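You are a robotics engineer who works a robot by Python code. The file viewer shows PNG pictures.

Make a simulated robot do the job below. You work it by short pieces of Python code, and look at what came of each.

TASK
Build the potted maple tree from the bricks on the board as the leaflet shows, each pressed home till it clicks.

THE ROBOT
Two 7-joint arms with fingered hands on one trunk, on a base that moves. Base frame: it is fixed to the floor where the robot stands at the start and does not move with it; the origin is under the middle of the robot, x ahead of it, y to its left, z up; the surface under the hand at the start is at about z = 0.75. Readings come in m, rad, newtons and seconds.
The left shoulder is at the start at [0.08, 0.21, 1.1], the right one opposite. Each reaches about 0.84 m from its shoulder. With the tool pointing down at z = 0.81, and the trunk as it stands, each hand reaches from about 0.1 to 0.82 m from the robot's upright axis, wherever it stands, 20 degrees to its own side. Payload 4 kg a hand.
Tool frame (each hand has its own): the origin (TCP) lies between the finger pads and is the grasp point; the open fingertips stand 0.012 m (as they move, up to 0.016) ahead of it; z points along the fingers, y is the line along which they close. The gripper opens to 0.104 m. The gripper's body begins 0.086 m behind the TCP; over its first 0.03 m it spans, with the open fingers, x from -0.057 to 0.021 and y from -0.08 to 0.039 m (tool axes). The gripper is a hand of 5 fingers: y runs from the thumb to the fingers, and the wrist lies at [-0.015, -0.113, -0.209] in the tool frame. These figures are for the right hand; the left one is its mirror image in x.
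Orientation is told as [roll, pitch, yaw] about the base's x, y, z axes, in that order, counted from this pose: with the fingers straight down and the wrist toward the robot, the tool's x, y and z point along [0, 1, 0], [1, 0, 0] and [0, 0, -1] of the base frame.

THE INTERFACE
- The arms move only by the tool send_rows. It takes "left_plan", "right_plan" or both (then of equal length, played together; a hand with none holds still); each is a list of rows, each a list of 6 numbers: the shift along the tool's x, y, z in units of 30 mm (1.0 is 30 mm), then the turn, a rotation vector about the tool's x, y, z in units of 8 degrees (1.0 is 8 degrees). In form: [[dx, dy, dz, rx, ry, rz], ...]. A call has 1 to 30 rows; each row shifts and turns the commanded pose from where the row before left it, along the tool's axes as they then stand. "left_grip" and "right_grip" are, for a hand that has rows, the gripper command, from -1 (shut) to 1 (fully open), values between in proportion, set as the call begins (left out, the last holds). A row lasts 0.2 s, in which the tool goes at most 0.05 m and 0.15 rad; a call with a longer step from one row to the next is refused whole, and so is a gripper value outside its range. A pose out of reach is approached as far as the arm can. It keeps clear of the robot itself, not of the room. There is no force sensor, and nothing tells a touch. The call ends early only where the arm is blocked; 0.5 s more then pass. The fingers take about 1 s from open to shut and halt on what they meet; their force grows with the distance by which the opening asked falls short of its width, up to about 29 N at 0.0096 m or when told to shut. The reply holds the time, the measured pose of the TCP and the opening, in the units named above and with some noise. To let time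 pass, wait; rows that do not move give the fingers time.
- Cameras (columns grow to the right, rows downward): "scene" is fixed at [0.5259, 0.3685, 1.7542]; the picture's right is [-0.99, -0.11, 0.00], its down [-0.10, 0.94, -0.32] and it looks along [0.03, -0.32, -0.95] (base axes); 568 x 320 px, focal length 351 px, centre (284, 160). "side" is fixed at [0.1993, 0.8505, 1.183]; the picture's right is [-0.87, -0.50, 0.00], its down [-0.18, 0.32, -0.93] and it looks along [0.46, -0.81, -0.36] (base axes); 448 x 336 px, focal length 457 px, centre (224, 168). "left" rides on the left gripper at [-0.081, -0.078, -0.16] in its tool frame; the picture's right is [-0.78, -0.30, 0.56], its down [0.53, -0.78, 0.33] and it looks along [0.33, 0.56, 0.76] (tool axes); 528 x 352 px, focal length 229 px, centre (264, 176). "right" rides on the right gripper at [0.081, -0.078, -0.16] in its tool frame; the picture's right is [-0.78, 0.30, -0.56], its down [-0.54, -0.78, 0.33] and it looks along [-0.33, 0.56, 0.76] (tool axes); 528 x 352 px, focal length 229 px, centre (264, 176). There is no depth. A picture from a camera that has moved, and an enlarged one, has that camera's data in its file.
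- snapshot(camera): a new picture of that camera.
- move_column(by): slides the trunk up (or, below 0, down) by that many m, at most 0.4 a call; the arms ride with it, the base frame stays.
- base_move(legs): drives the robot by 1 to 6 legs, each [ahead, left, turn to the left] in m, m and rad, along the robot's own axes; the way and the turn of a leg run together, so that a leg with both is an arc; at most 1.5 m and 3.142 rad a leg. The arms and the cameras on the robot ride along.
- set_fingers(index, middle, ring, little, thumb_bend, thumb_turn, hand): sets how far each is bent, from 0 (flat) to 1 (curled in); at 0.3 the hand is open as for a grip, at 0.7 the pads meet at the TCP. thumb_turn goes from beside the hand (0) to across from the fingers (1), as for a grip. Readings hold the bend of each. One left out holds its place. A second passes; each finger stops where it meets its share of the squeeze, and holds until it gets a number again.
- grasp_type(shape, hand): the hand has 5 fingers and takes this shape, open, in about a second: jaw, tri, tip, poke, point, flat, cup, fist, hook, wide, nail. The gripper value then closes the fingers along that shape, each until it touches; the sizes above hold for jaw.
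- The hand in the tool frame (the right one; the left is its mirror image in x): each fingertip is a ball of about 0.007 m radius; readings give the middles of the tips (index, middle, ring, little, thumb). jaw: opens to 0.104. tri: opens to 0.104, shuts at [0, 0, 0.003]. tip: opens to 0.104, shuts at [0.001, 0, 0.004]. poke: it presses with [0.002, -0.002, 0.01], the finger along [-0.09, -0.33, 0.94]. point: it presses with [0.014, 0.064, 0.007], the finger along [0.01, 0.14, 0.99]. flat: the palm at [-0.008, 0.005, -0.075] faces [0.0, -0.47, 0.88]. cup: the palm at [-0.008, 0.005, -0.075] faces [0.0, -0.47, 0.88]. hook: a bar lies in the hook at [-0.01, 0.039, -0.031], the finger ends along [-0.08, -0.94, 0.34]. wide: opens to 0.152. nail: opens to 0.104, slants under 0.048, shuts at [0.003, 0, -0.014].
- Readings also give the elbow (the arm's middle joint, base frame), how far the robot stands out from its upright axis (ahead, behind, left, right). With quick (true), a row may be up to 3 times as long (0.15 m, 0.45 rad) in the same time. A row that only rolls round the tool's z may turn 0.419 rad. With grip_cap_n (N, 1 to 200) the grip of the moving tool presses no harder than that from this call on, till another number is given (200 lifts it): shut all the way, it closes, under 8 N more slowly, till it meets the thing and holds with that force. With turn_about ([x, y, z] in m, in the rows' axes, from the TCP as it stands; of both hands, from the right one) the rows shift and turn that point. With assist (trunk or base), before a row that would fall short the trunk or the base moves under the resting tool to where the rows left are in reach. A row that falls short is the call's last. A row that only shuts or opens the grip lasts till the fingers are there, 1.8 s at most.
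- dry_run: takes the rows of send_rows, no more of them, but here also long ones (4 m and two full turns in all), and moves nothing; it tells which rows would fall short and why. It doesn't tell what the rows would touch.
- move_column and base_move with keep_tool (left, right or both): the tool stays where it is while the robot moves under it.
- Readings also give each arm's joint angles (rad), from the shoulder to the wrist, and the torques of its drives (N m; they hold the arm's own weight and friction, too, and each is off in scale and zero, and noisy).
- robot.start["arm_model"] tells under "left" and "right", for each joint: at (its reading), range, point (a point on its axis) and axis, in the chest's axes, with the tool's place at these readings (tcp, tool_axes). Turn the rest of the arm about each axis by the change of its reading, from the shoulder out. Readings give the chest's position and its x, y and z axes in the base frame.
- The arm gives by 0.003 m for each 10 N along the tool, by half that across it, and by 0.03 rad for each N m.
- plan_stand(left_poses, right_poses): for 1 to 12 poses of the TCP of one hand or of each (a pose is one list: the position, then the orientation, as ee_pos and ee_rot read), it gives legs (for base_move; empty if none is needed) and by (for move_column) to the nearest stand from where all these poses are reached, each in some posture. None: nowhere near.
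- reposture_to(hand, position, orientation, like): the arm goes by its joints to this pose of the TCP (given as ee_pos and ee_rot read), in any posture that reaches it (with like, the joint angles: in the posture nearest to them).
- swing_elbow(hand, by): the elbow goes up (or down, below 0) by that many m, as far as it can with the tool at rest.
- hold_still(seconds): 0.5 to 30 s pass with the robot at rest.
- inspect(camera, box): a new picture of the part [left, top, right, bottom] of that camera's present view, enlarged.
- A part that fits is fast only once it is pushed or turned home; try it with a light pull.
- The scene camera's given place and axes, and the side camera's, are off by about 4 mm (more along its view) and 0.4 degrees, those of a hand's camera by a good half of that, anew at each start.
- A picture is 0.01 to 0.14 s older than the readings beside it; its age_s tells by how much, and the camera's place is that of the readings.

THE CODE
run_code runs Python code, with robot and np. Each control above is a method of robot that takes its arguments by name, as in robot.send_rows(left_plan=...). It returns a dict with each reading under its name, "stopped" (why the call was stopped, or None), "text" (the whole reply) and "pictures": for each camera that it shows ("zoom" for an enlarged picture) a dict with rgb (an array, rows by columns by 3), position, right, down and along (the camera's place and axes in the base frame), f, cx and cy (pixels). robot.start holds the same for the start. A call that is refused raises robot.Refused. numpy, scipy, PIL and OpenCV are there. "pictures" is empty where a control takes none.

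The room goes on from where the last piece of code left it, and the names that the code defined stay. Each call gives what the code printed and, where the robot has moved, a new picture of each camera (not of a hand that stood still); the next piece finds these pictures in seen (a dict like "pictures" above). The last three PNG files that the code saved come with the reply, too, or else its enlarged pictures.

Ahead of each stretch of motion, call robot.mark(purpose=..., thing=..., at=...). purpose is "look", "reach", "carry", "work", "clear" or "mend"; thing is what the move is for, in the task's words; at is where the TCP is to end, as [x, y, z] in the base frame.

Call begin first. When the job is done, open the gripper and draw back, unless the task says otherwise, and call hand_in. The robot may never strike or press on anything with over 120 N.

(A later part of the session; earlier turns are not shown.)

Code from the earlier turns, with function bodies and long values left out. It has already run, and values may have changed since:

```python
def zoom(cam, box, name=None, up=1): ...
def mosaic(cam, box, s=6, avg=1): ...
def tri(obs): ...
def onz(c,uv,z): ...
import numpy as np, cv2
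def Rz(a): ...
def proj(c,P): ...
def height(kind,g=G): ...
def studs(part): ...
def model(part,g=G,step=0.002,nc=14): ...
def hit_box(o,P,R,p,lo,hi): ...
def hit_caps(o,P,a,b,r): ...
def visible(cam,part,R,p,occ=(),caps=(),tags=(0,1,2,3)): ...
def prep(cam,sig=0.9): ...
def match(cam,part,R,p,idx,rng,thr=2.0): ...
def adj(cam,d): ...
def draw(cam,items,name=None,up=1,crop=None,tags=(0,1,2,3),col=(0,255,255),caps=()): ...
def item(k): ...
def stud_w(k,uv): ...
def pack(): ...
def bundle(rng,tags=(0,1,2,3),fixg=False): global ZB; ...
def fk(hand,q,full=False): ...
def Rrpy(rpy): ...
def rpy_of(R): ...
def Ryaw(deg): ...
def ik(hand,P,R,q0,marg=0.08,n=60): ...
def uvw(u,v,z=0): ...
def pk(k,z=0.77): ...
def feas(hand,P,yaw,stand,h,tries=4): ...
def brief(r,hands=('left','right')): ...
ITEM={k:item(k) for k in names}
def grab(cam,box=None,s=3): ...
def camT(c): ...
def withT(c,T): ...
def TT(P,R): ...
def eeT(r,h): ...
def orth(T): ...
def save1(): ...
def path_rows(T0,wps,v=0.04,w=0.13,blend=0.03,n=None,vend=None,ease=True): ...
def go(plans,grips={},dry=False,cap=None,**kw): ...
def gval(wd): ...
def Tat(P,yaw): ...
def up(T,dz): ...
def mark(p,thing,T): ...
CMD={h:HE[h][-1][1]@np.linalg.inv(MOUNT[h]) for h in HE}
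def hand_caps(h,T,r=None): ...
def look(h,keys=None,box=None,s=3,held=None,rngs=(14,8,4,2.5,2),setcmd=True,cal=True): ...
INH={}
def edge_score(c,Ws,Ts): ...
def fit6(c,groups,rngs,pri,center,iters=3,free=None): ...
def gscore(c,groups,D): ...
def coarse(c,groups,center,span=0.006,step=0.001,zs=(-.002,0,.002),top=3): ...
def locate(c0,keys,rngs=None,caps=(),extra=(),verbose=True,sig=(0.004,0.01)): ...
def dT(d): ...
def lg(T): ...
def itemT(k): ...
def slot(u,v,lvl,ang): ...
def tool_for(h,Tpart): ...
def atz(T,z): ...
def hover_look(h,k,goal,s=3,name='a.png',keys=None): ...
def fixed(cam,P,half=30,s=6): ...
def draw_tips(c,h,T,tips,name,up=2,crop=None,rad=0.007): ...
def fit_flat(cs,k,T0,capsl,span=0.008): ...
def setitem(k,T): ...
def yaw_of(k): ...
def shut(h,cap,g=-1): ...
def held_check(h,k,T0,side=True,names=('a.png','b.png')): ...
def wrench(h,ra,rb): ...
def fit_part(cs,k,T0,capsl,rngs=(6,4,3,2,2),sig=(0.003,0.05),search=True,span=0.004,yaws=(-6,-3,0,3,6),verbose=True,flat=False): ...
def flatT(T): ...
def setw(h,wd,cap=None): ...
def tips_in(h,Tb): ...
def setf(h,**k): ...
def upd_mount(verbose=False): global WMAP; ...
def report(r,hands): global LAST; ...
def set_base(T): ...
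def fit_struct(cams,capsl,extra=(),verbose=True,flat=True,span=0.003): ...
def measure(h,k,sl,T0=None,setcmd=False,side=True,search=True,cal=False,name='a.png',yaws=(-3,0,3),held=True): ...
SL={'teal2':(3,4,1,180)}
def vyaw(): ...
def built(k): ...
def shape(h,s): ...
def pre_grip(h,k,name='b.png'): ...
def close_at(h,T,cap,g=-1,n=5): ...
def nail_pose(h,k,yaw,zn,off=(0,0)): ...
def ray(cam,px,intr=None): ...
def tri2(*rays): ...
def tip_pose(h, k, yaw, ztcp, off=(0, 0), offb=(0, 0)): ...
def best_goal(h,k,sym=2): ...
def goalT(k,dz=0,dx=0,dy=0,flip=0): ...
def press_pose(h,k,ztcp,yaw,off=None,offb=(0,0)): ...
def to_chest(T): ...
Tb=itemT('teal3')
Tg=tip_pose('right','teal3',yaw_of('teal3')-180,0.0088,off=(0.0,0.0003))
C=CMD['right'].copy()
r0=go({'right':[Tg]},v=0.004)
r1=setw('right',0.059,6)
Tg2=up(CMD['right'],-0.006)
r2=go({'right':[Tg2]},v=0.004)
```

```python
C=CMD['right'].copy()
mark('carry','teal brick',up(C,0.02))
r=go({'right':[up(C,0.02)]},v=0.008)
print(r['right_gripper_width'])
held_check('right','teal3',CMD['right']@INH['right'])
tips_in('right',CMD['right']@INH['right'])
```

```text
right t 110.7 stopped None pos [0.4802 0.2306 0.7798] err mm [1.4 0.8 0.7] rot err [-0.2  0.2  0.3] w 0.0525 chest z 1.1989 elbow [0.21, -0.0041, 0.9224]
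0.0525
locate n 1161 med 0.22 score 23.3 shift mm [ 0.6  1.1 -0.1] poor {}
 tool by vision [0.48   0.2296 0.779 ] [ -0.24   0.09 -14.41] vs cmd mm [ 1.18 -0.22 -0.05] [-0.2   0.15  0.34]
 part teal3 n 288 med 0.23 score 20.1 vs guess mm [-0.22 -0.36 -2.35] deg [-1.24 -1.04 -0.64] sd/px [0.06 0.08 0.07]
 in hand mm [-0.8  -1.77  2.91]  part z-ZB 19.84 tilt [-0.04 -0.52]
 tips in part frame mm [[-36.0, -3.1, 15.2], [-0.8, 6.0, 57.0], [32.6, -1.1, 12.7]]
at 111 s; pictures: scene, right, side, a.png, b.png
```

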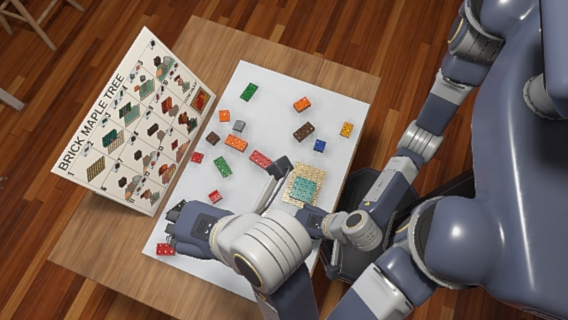

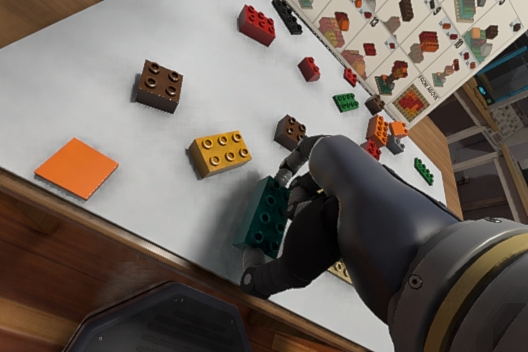

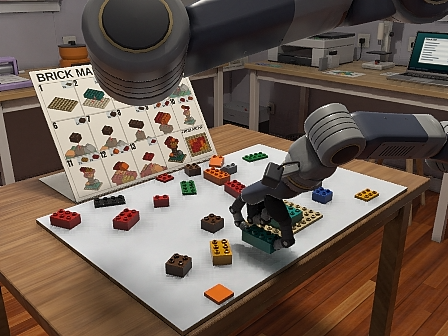

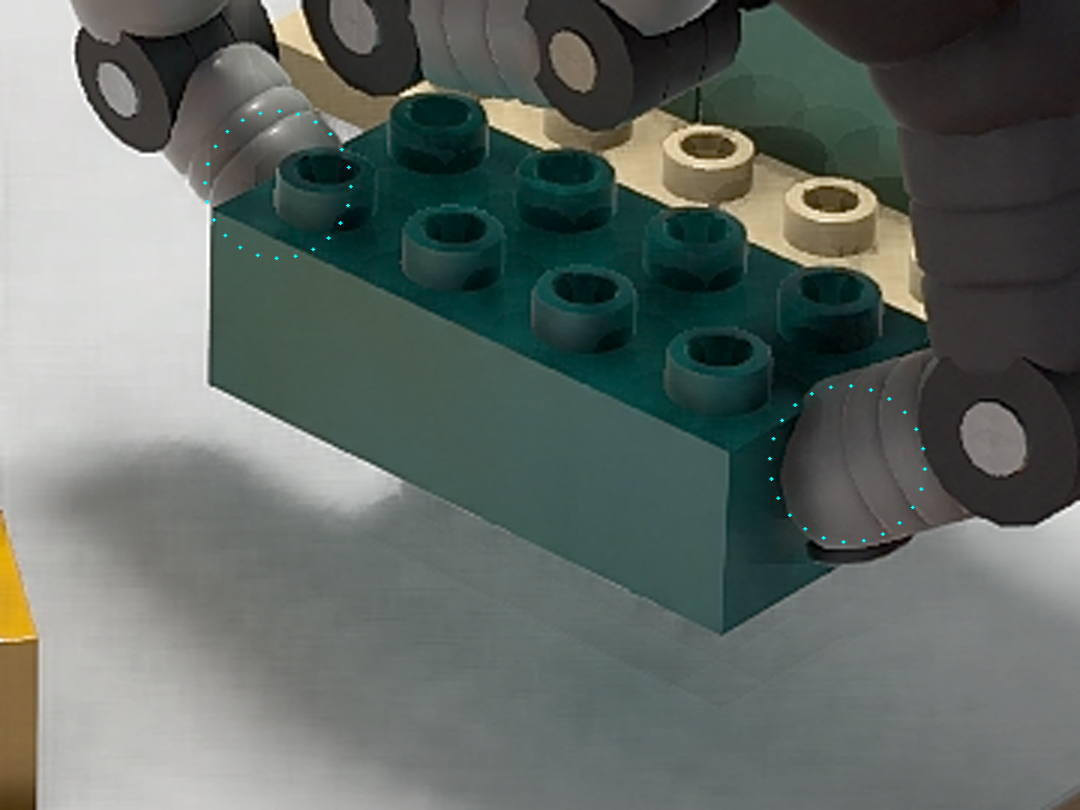

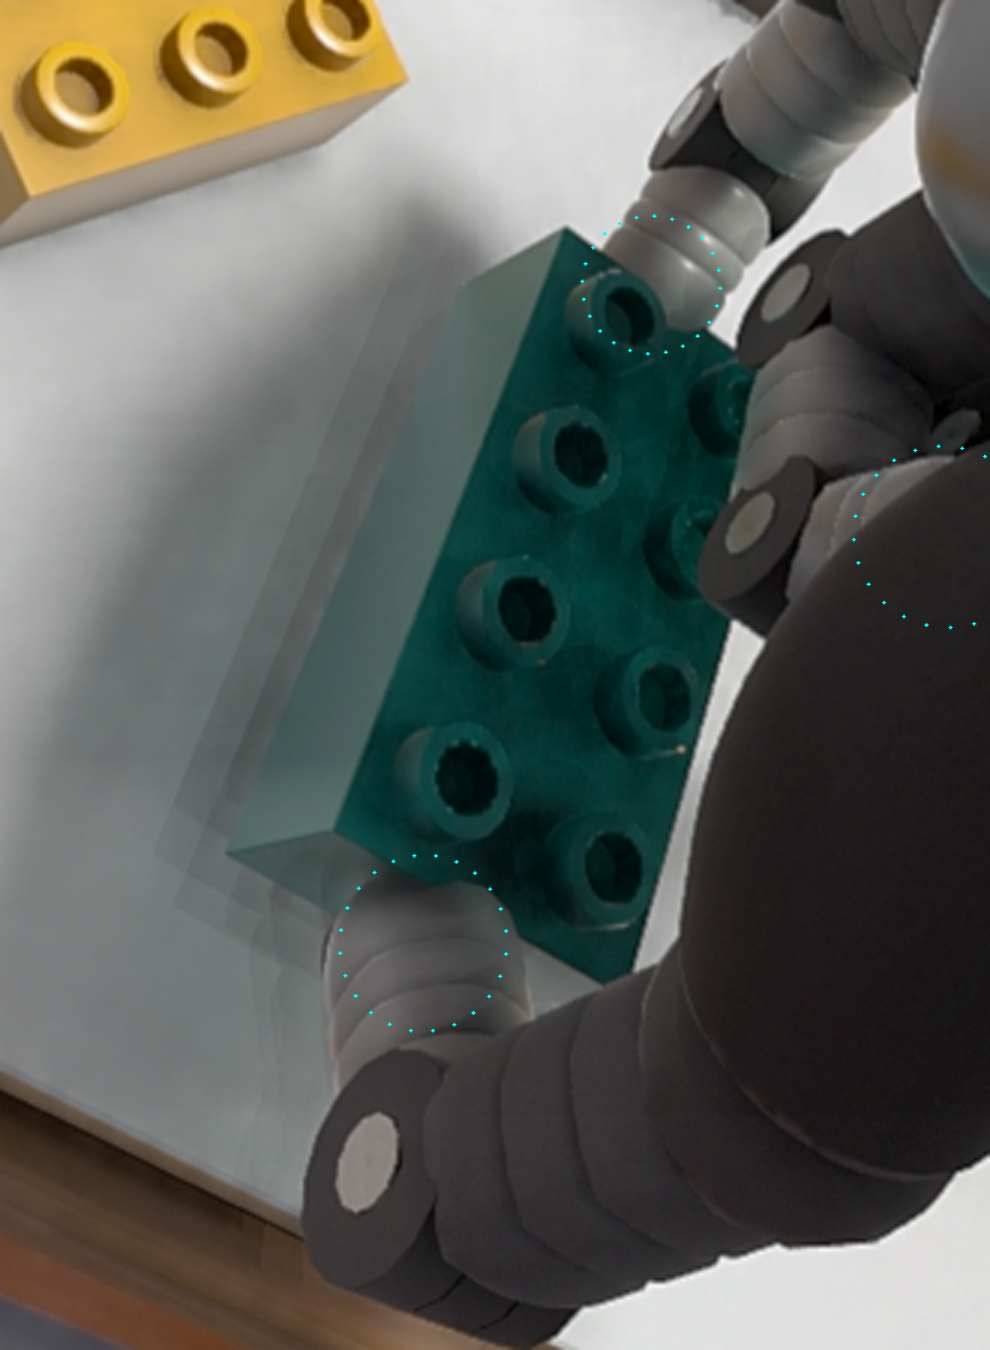

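```python
del ITEM['teal3']; SL['teal3']=(6,3,1,270)
C=CMD['right'].copy()
Tt=tool_for('right',goalT('teal3',0.027,dy=0.0015)); print(np.degrees(rpy_of(Tt[:3,:3])))
W1=up(C,0.035); W2=up(Tt,0.022)
mark('carry','teal brick',up(Tt,-0.02))
r=go({'right':[W1,W2,Tt]})
print(r['right_gripper_width'])
measure('right','teal3',SL['teal3'],setcmd=True)
tips_in('right',CMD['right']@INH['right'])
```

```text
[ -0.7545   0.0044 -13.6058]
right t 112.7 stopped None pos [0.4841 0.0663 0.7923] err mm [-0.5  1.2 -0.3] rot err [0.1 0.  0.3] w 0.0525 chest z 1.1989 elbow [0.1782, -0.1262, 0.8989]
0.0525
locate n 1462 med 0.25 score 24.4 shift mm [1.3 0.8 0.3] poor {}
 tool by vision [0.4844 0.0663 0.7924] [ -0.66   0.11 -13.37] vs cmd mm [-0.21  1.19 -0.16] [0.12 0.08 0.23]
 base n 1896 med 0.26 score 21.8 moved mm [ 0.02 -0.05 -0.  ] deg [-0.    0.   -0.01]
 part teal3 n 308 med 0.21 score 21.9 vs guess mm [ 0.18 -0.12 -0.29] deg [-0.08 -0.21  0.19] sd/px [0.06 0.06 0.07]
 => part in goal frame mm [ 0.33  0.44 26.56] deg [-0.07  0.11  0.43] in hand [-0.9 -1.6  3.2]
 tips in part frame mm [[-34.7, -2.7, 15.4], [0.5, 6.3, 57.3], [34.0, -1.4, 13.1]]
at 113 s; pictures: scene, right, side, a.png
```

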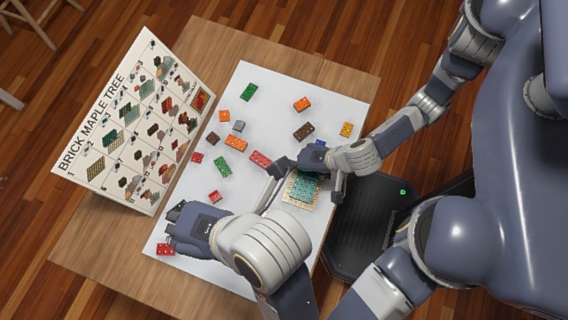

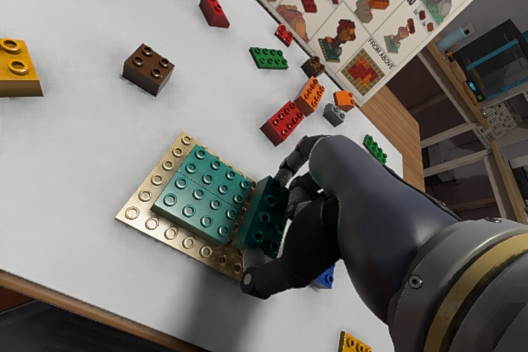

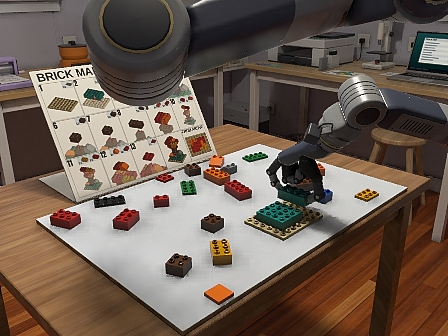

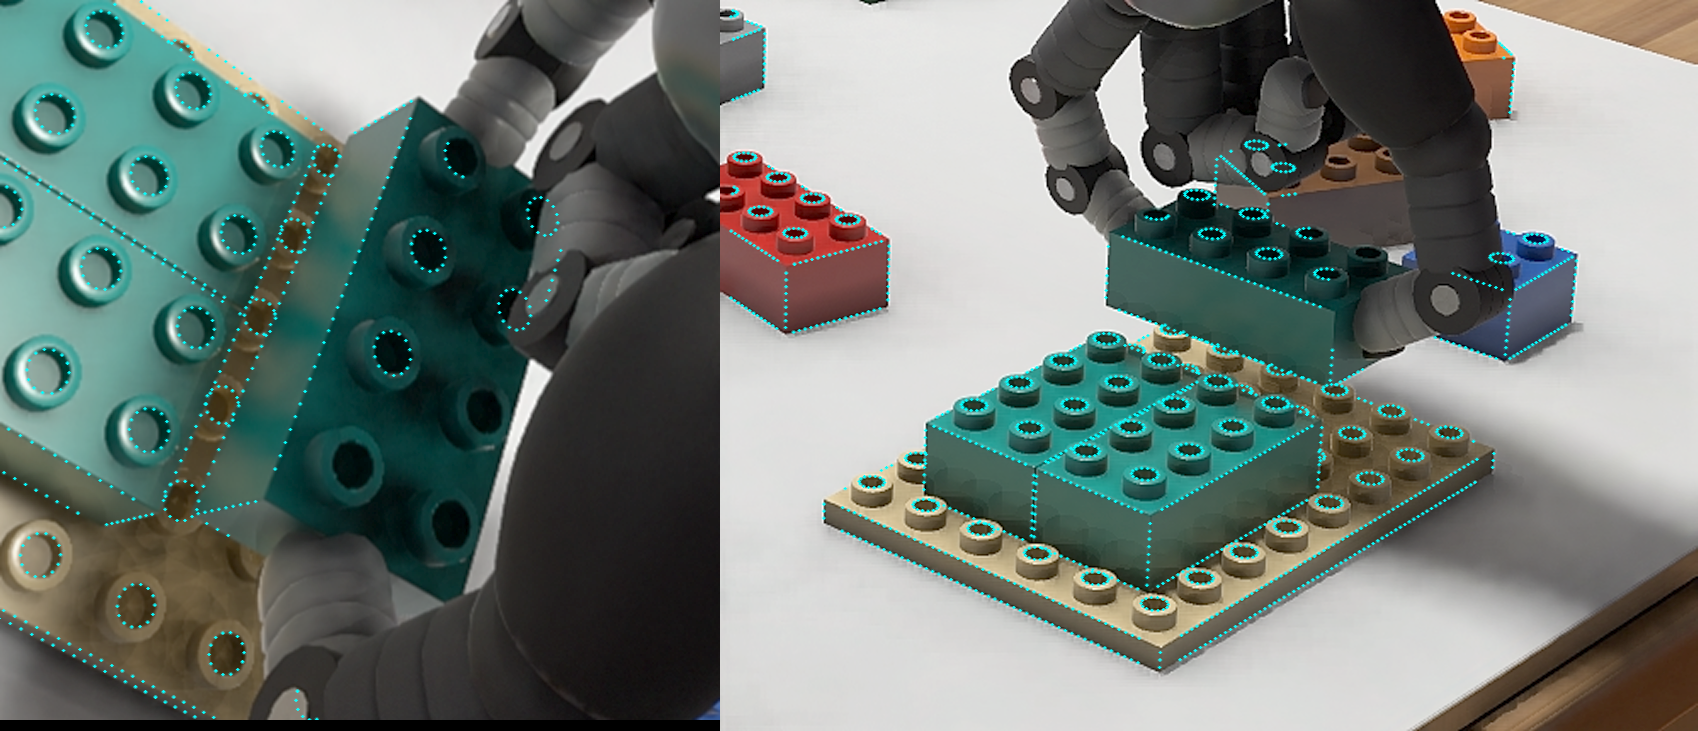

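```python
W2=tool_for('right',goalT('teal3',0.018,dy=0.0013)); W3=tool_for('right',goalT('teal3',0.008,dy=0.0005))
r=go({'right':[W2,W3]},v=0.007)
measure('right','teal3',SL['teal3'],setcmd=True)
```

```text
right t 114.1 stopped None pos [0.4855 0.0659 0.774 ] err mm [ 0.8 -0.2  0.2] rot err [-0.  0. -0.] w 0.0525 chest z 1.1989 elbow [0.1749, -0.1337, 0.899]
locate n 1316 med 0.24 score 24.5 shift mm [0.8 1.6 0.2] poor {}
 tool by vision [0.4857 0.0654 0.7742] [ -0.71   0.16 -13.86] vs cmd mm [ 0.93 -0.72  0.39] [-0.   -0.07 -0.06]
 base n 1705 med 0.25 score 21.9 moved mm [-0.02  0.03 -0.  ] deg [-0.    0.   -0.02]
 part teal3 n 235 med 0.27 score 16.5 vs guess mm [-0.36  0.14  0.63] deg [-0.46  0.38 -0.26] sd/px [0.07 0.08 0.09]
 => part in goal frame mm [-0.73  0.94  9.02] deg [ 0.52 -0.18 -0.3 ] in hand [-0.8 -1.9  2.6]
at 114 s; pictures: scene, right, side, a.png
```

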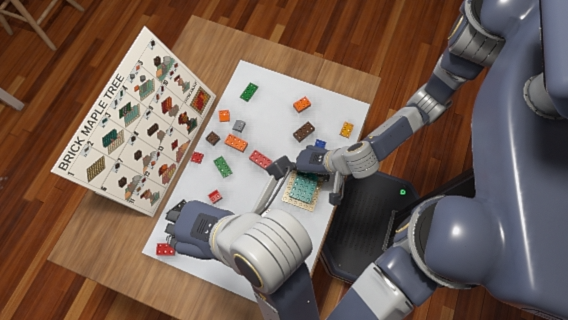

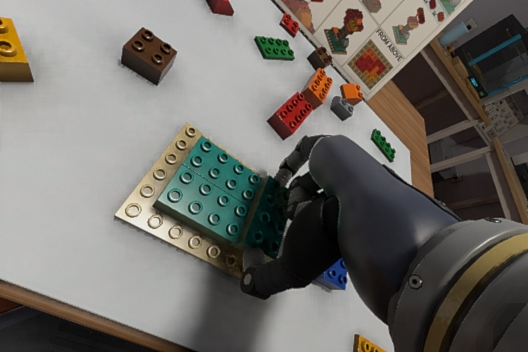

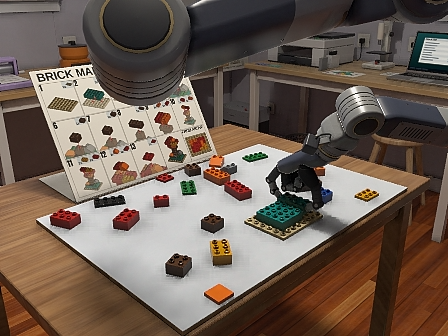

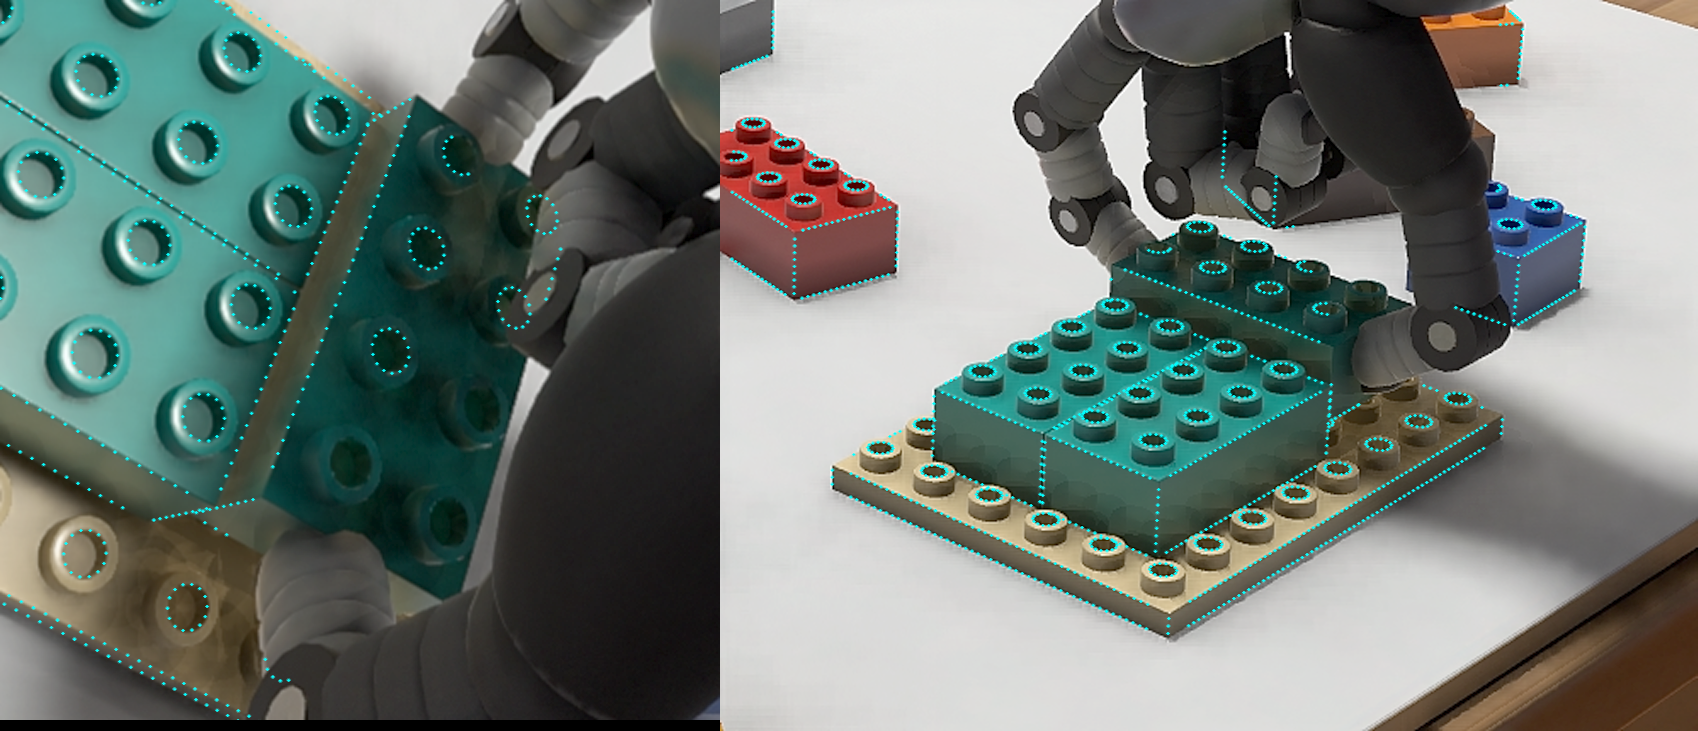

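```python
W=tool_for('right',goalT('teal3',0.0065,dy=0.0003))
r=go({'right':[W]},v=0.004)
mark('clear','teal brick',up(W,0.03))
r=go({'right':[up(W,0.003),up(W,0.029)]},grips={'right':gval(0.069)},v=0.008)
Tm=measure('right','teal3',SL['teal3'],T0=goalT('teal3',0.003),setcmd=True,held=False)
```

```text
right t 114.7 stopped None pos [0.4865 0.0665 0.7716] err mm [ 1.4  0.3 -0.1] rot err [-0.5  0.3 -0.3] w 0.0525 chest z 1.1989 elbow [0.1749, -0.1337, 0.899]
right t 116.2 stopped None pos [0.4865 0.0673 0.8011] err mm [1.4 1.1 0.4] rot err [-0.5  0.3 -0.3] w 0.0696 chest z 1.1989 elbow [0.1798, -0.1198, 0.9003]
locate n 1546 med 0.26 score 24.4 shift mm [0.5 1.1 0.1] poor {}
 tool by vision [0.4863 0.0658 0.8007] [ -0.65   0.11 -13.82] vs cmd mm [ 1.14 -0.38 -0.02] [-0.42  0.25 -0.27]
 base n 1744 med 0.24 score 22.0 moved mm [-0.01 -0.   -0.  ] deg [-0.    0.   -0.01]
 part teal3 n 335 med 0.23 score 21.2 vs guess mm [ 1.1  -2.64  1.29] deg [ 0.31  0.06 -2.27] sd/px [0.05 0.07 0.07]
 => part in goal frame mm [-1.74  2.27  4.29] deg [-0.28 -0.13 -2.27] in hand [-2.4 -1.4 33.8]
at 116 s; pictures: scene, right, side, a.png
```

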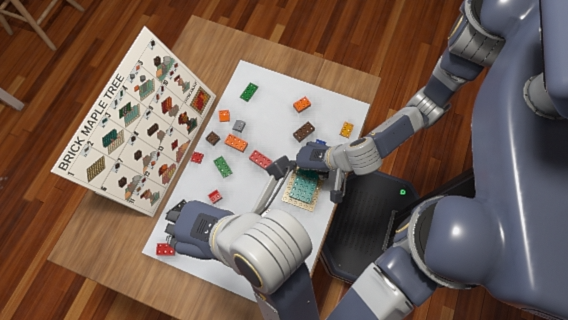

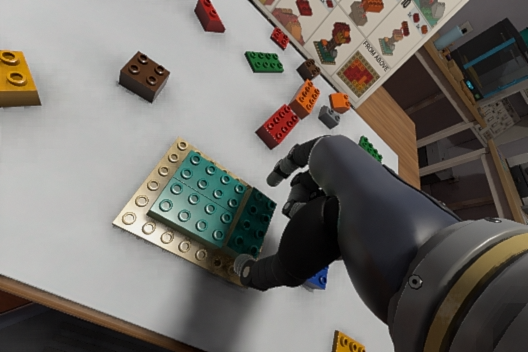

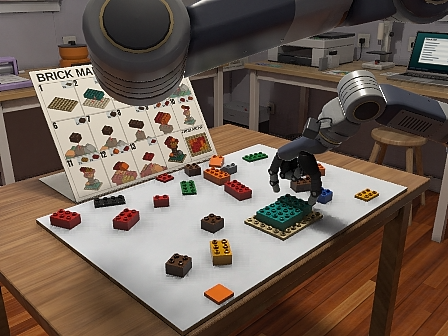

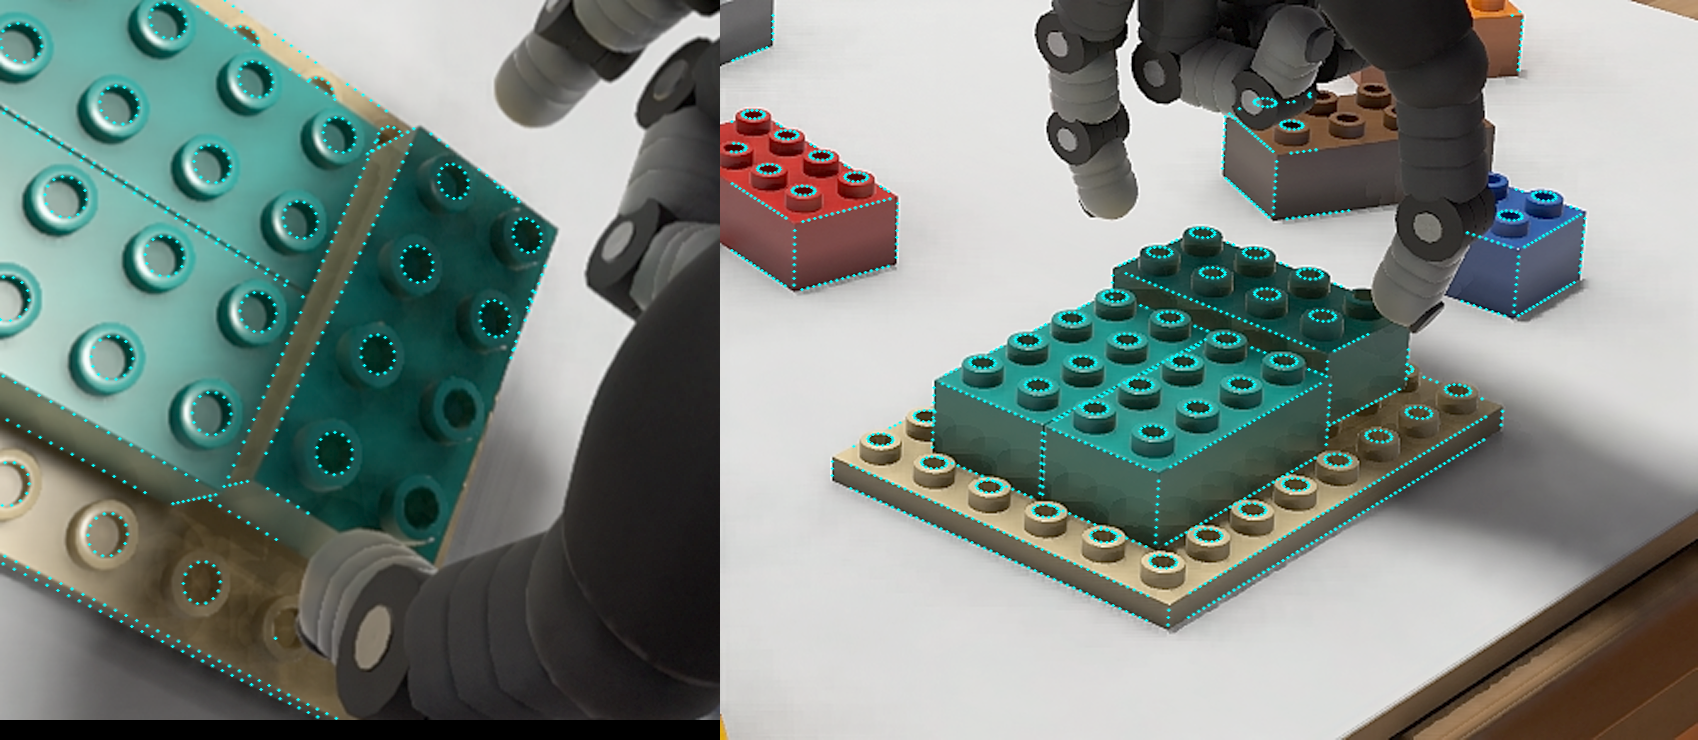

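```python
Tnow=CMD['right']@INH['right']
def over(h,Tp,ztcp,yaw,off=None):
    if off is None: off=(-0.003 if h=='right' else 0.003,-0.002)
    T=Tat([Tp[0,3],Tp[1,3],Tp[2,3]+ztcp],yaw)
    T[:3,3]+=T[:3,0]*off[0]+T[:3,1]*off[1]
    return T
def yawT(T): return np.degrees(np.arctan2(T[1,0],T[0,0]))
A1=over('right',Tnow,0.026,yawT(Tnow)-180); A2=over('right',Tnow,0.0155,yawT(Tnow)-180)
mark('mend','teal brick',A2)
ra=go({'right':[A1]},grips={'right':-1},cap=200,n=6)
print(ra['right_gripper_width'])
rb=go({'right':[A2]},v=0.004)
print(rb['right_fingertips'],rb['right_gripper_width'],wrench('right',ra,rb))
Tm=measure('right','teal3',SL['teal3'],T0=Tnow,setcmd=False,held=False)
```

```text
right t 117.9 stopped None pos [0.4815 0.0628 0.8231] err mm [ 0.1 -0.3 -1.1] rot err [0.4 0.1 0.5] w 0.0289 chest z 1.1989 elbow [0.1797, -0.119, 0.9021]
0.0289
right t 119.5 stopped None pos [0.4815 0.0648 0.8142] err mm [0.1 1.7 0.5] rot err [0.3 0.2 0.6] w 0.0001 chest z 1.1989 elbow [0.1766, -0.1227, 0.8981]
[[0.0045, 0.0057, -0.0131], [-0.0079, -0.003, -0.0477], [-0.025, -0.0064, -0.0551], [-0.0354, -0.008, -0.0619], [0.0025, -0.0062, -0.0139]] 0.0001 (array([ 0.2723, -0.1208, -0.073 ]), array([ 0.04, -0.76, -0.  ,  0.36,  0.06,  0.06, -0.04]))
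locate n 1670 med 0.26 score 24.0 shift mm [ 0.3 -0.2 -0.3] poor {}
 tool by vision [0.4808 0.0632 0.8137] [  0.35   0.15 -14.36] vs cmd mm [-0.64  0.14  0.03] [0.38 0.06 0.52]
 base n 1883 med 0.23 score 20.3 moved mm [ 0.02  0.01 -0.  ] deg [-0.    0.    0.01]
 part teal3 n 163 med 0.3 score 8.2 vs guess mm [-2.99  3.59  1.94] deg [-1.13  1.43 -2.4 ] sd/px [0.07 0.11 0.17]
 => part in goal frame mm [ 2.62 -2.32 37.43] deg [ 1.92 -1.24 -2.66] in hand [ 5.7 -1.1 13.6]
at 119 s; pictures: scene, right, side, a.png
```

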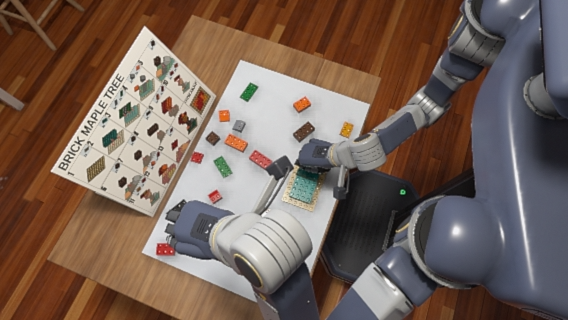

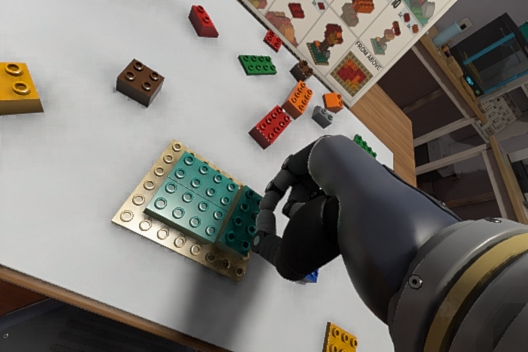

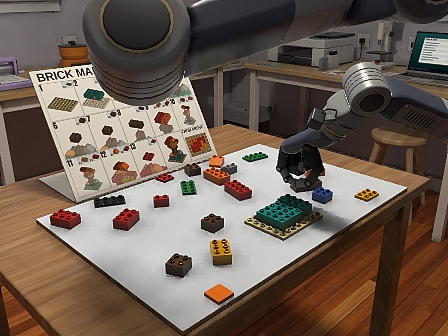

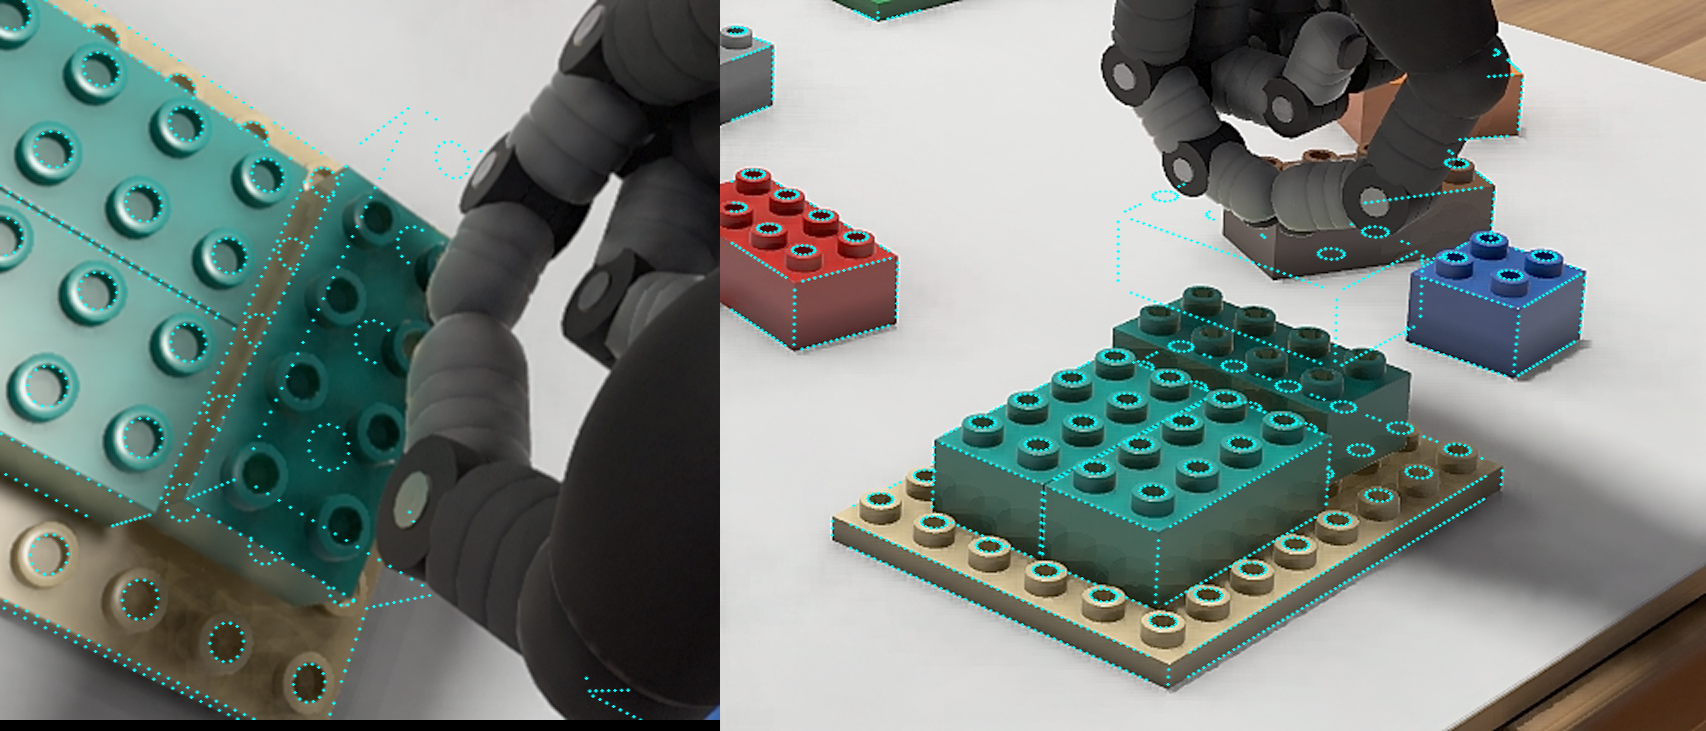

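```python
Tm=measure('right','teal3',SL['teal3'],T0=goalT('teal3',0.0043,dx=-0.0017,dy=0.0023),setcmd=True,held=False)
print(np.round(Tm,4))
```

```text
locate n 1668 med 0.26 score 24.0 shift mm [ 0.3 -0.2 -0.3] poor {}
 tool by vision [0.4808 0.0632 0.8137] [  0.36   0.15 -14.36] vs cmd mm [-0.64  0.13  0.03] [0.38 0.06 0.52]
 base n 1775 med 0.22 score 21.8 moved mm [-0. -0. -0.] deg [-0.  0. -0.]
 part teal3 n 390 med 0.22 score 21.5 vs guess mm [-0.01 -0.08 -0.01] deg [-0.1   0.19 -2.39] sd/px [0.04 0.06 0.06]
 => part in goal frame mm [-1.72  2.38  4.29] deg [ 0.15 -0.16 -2.39] in hand [ 0.7  3.3 46.7]
[[-0.9563 -0.2923  0.0034  0.4842]
 [ 0.2923 -0.9563  0.0017  0.0634]
 [ 0.0027  0.0026  1.      0.767 ]
 [ 0.      0.      0.      1.    ]]
at 119 s; pictures: a.png
```

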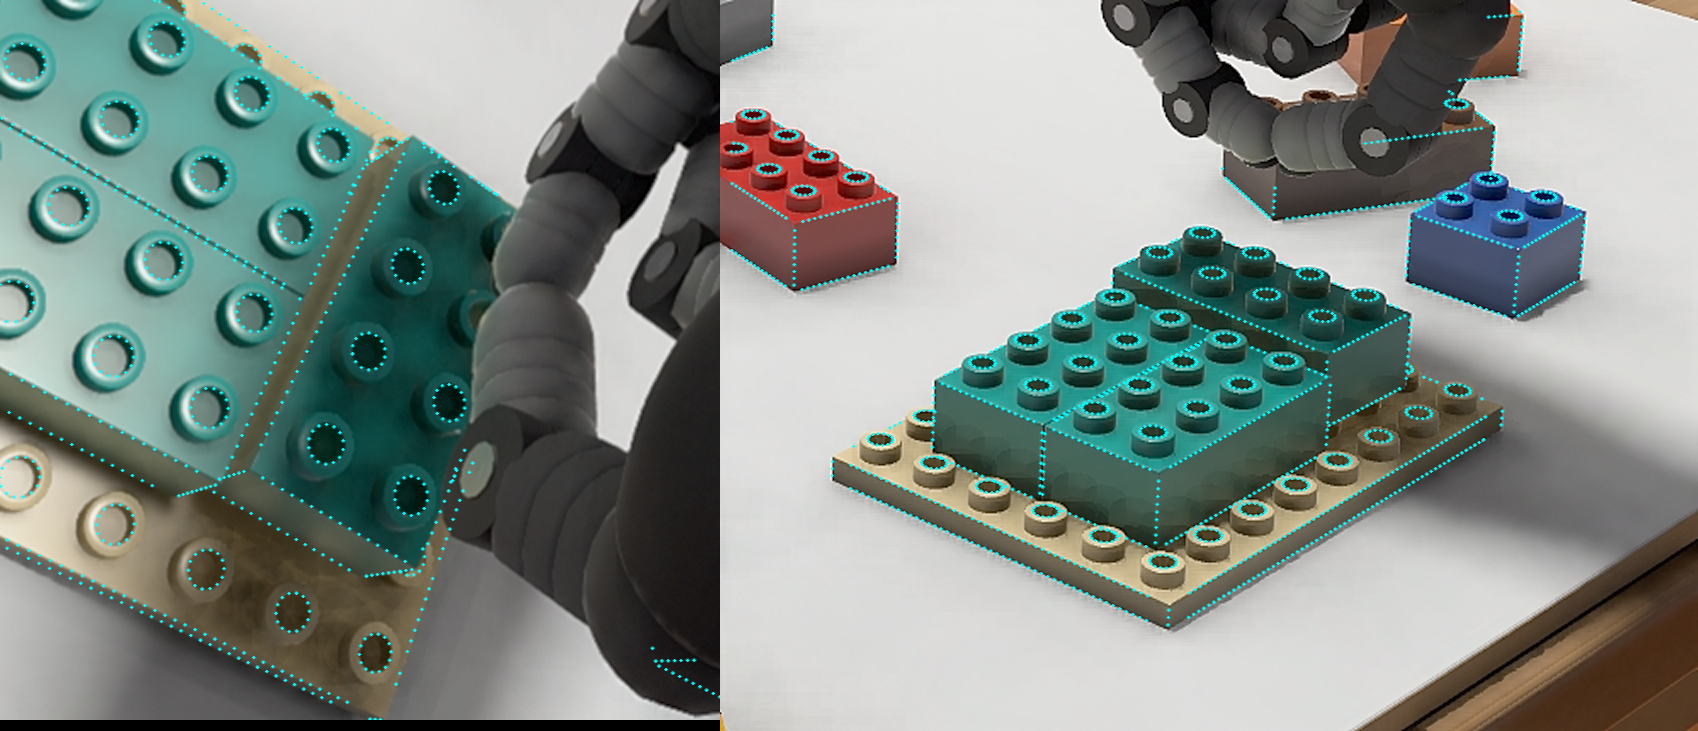

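```python
Tnow=Tm.copy()
A1=over('right',Tnow,0.022,yawT(Tnow)-180); A2=over('right',Tnow,0.0148,yawT(Tnow)-180)
Tq=goalT('teal3',0.0043,dx=0.0002,dy=-0.0003)
A3=over('right',Tq,0.0148,yawT(Tq)-180)
mark('mend','teal brick',A3)
rb=go({'right':[A1,A2]},v=0.007)
print(rb['right_fingertips'],rb['right_gripper_width'])
Tm=measure('right','teal3',SL['teal3'],T0=Tnow,setcmd=False,held=False)
rc=go({'right':[A3]},n=3)
Tm=measure('right','teal3',SL['teal3'],T0=Tq,setcmd=False,held=False)
```

```text
right t 121.3 stopped None pos [0.4829 0.0616 0.7815] err mm [ 1.6  0.5 -0.3] rot err [-0.2  0.1 -0. ] w 0.0001 chest z 1.1989 elbow [0.1765, -0.1305, 0.8985]
[[0.0046, 0.0012, -0.0147], [-0.0081, -0.0017, -0.0584], [-0.0245, -0.004, -0.0659], [-0.0362, -0.0054, -0.0698], [0.0026, -0.0038, -0.0159]] 0.0001
locate n 1385 med 0.25 score 24.4 shift mm [1.4 1.1 1.2] poor {}
 tool by vision [0.4818 0.0611 0.7819] [ -0.18  -0.03 -17.01] vs cmd mm [0.37 0.02 0.1 ] [-0.18  0.02 -0.02]
 base n 1764 med 0.26 score 22.1 moved mm [-0.07 -0.03 -0.  ] deg [-0.    0.    0.01]
 part teal3 n 266 med 0.22 score 18.8 vs guess mm [-0.06  0.02 -0.06] deg [ 0.25 -0.12 -0.03] sd/px [0.04 0.07 0.08]
 => part in goal frame mm [-1.71  2.33  4.23] deg [-0.13 -0.12 -2.42] in hand [ 2.9  1.6 15. ]
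right t 127.4 stopped None pos [0.4813 0.0639 0.7821] err mm [ 1.  -0.2  0.3] rot err [-0.4 -0.3 -0.2] w 0.0001 chest z 1.199 elbow [0.1731, -0.1328, 0.9007]
locate n 1398 med 0.34 score 24.2 shift mm [0.4 0.2 1.1] poor {'yellow23': 1.42}
 tool by vision [0.4805 0.0637 0.7826] [ -0.09  -0.17 -14.81] vs cmd mm [ 0.14 -0.33  0.81] [-0.13 -0.14 -0.2 ]
 base n 1743 med 0.39 score 21.8 moved mm [-0.02  0.22  0.  ] deg [ 0.    0.   -0.02]
 part teal3 n 201 med 0.33 score 10.7 vs guess mm [2.22 2.53 2.07] deg [ 0.97  1.94 -0.7 ] sd/px [0.09 0.09 0.12]
 => part in goal frame mm [-1.45 -3.14  6.37] deg [-0.45 -2.12 -0.69] in hand [ 6.3  3.2 13.5]
at 130 s; pictures: scene, right, side, a.png
```

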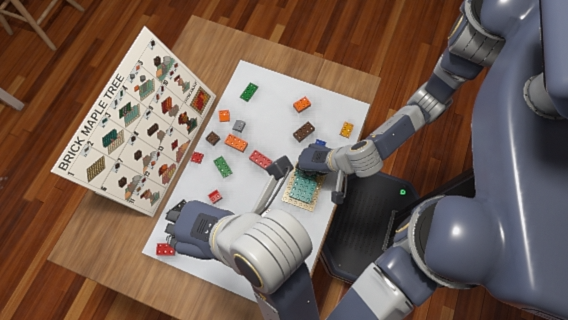

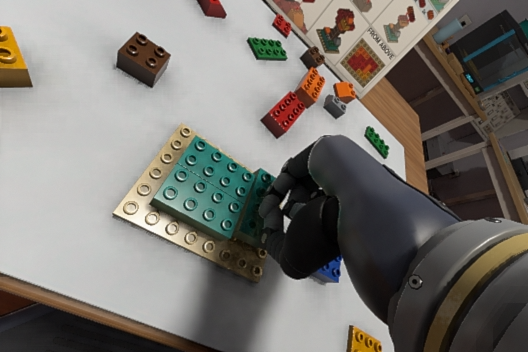

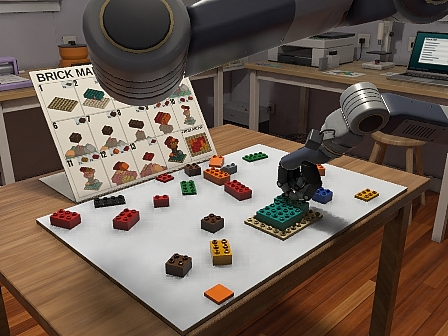

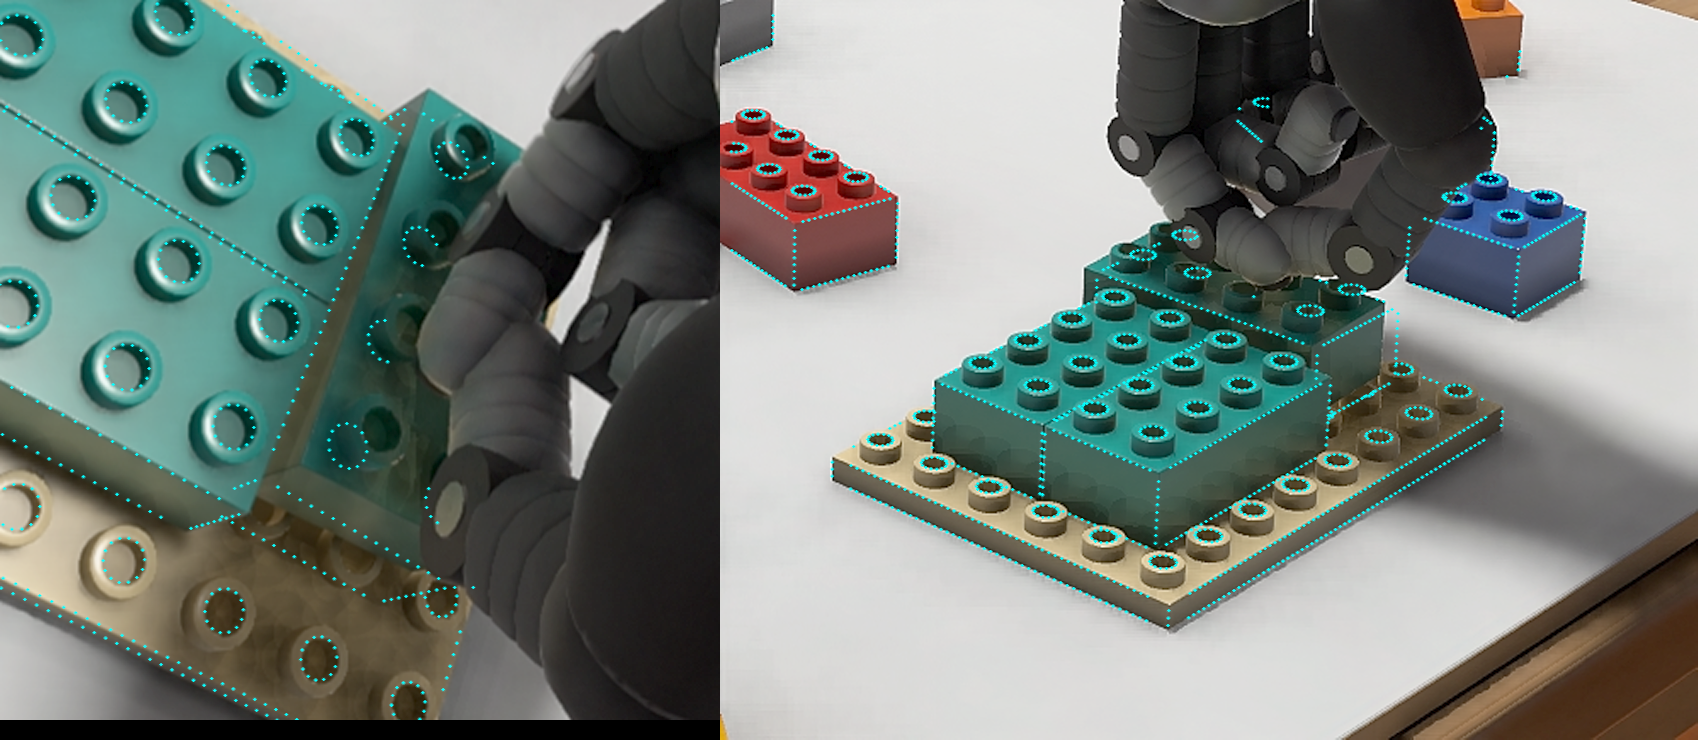

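```python
C=CMD['right'].copy()
Tq2=goalT('teal3',0.0043,dx=-0.009,dy=0.0005)
H=over('right',Tq2,0.034,yawT(Tq2)-180,off=(0,0))
mark('mend','teal brick',H)
r=go({'right':[up(C,0.012)]},v=0.012,ease=False)
r=go({'right':[H]},grips={'right':gval(0.070)},cap=4,n=4)
print(r['right_gripper_width'],r['right_fingertips'])
Tm=measure('right','teal3',SL['teal3'],T0=Tq2,setcmd=True,held=False)
```

```text
right t 131.1 stopped None pos [0.482  0.0639 0.794 ] err mm [ 1.7 -0.2  0.2] rot err [-0.4 -0.3 -0.2] w 0.0001 chest z 1.1989 elbow [0.1752, -0.1309, 0.8975]
right t 132.2 stopped None pos [0.4932 0.0645 0.7996] err mm [ 1.6  0.9 -1.4] rot err [-0.3 -0.1 -0.2] w 0.0709 chest z 1.1989 elbow [0.1795, -0.1155, 0.8986]
0.0709 [[0.0005, 0.0422, 0.0028], [-0.0082, -0.0042, -0.0467], [-0.025, -0.0074, -0.0557], [-0.0361, -0.008, -0.0613], [-0.0001, -0.0431, 0.0017]]
locate n 1532 med 0.25 score 24.4 shift mm [ 1.1 -0.3  0.5] poor {}
 tool by vision [0.4921 0.0636 0.8006] [ -0.21  -0.24 -14.81] vs cmd mm [ 0.52  0.01 -0.4 ] [-0.26 -0.17 -0.2 ]
 base n 1786 med 0.26 score 22.2 moved mm [ 0.1  -0.22 -0.  ] deg [-0.    0.   -0.01]
 part teal3 n 302 med 0.4 score 13.7 vs guess mm [5.71 1.43 1.17] deg [-0.   -0.24 -0.69] sd/px [0.08 0.1  0.08]
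 => part in goal frame mm [-14.02  -2.51   5.47] deg [-0.06  0.24 -0.68] in hand [ 2.8  4.5 32.4]
at 132 s; pictures: scene, right, side, a.png
```

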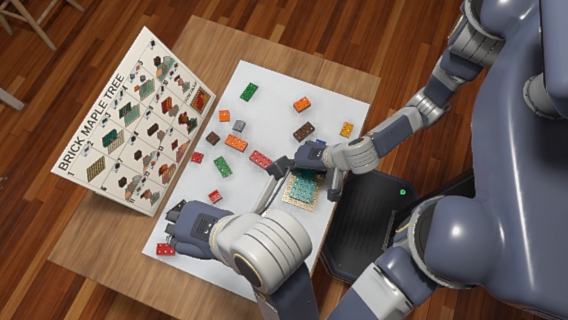

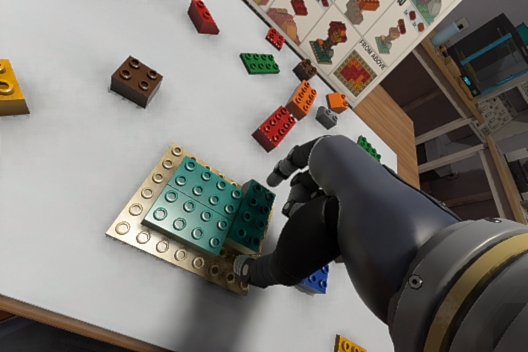

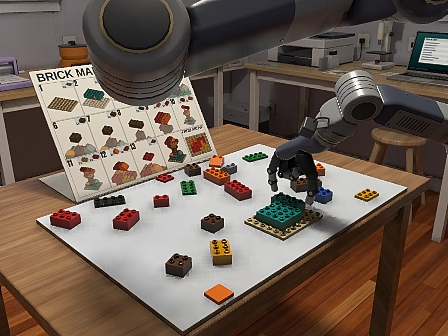

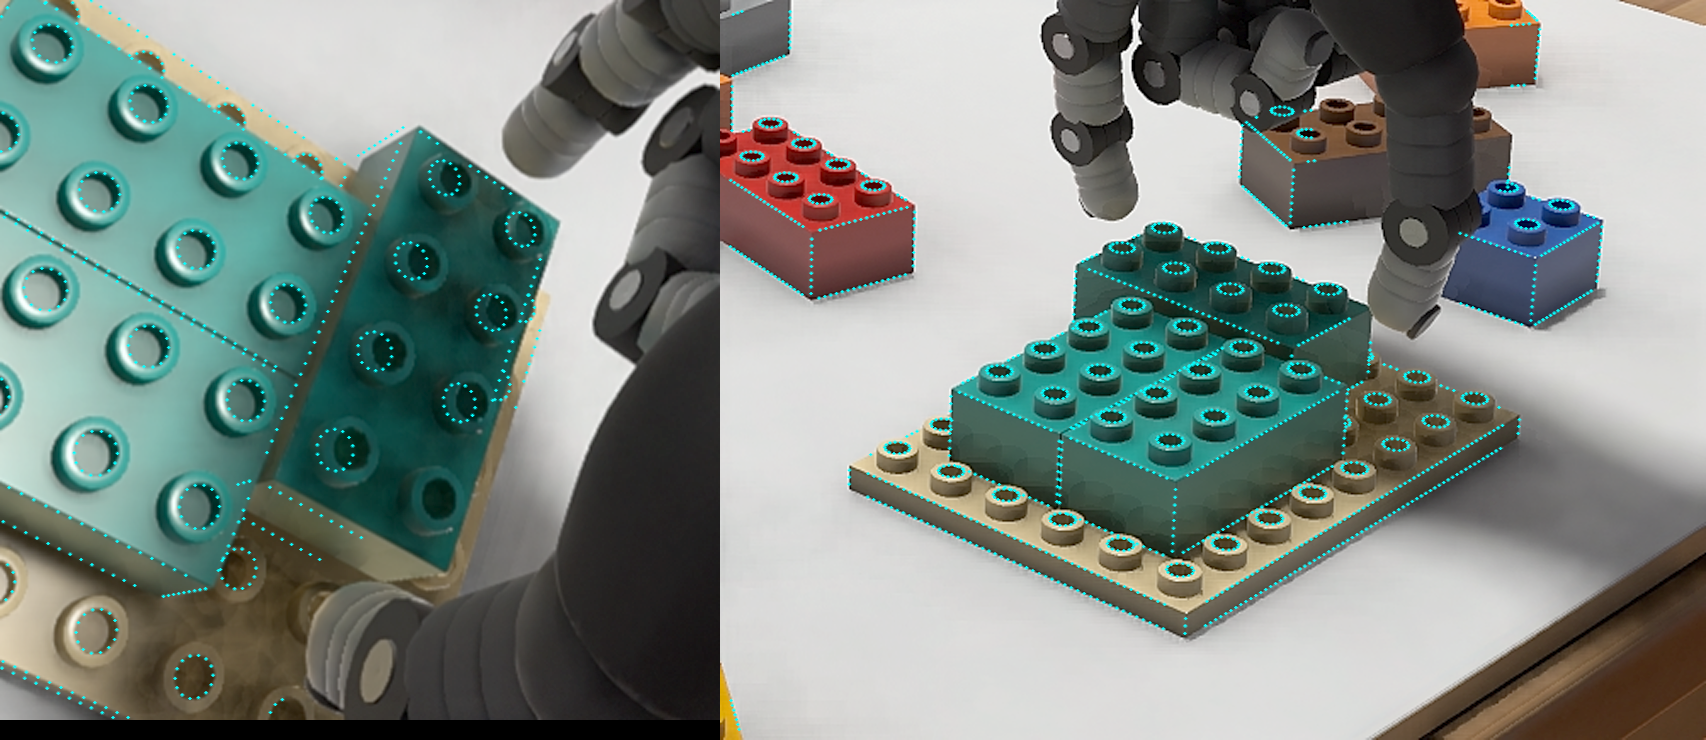

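```python
Tm=measure('right','teal3',SL['teal3'],T0=goalT('teal3',0.0034,dx=-0.016,dy=0.0),setcmd=True,held=False)
```

```text
locate n 1533 med 0.25 score 24.4 shift mm [ 1.1 -0.3  0.5] poor {}
 tool by vision [0.4921 0.0636 0.8006] [ -0.21  -0.24 -14.81] vs cmd mm [ 0. -0. -0.] [-0. -0.  0.]
 base n 1799 med 0.26 score 22.1 moved mm [-0. -0. -0.] deg [-0.  0.  0.]
 part teal3 n 366 med 0.21 score 21.8 vs guess mm [ 0.03 -0.11  0.45] deg [ 0.34 -0.58  0.05] sd/px [0.05 0.06 0.07]
 => part in goal frame mm [-16.05   0.1    3.85] deg [-0.47  0.48  0.05] in hand [ 0.2  6.6 34.1]
at 132 s; pictures: a.png
```

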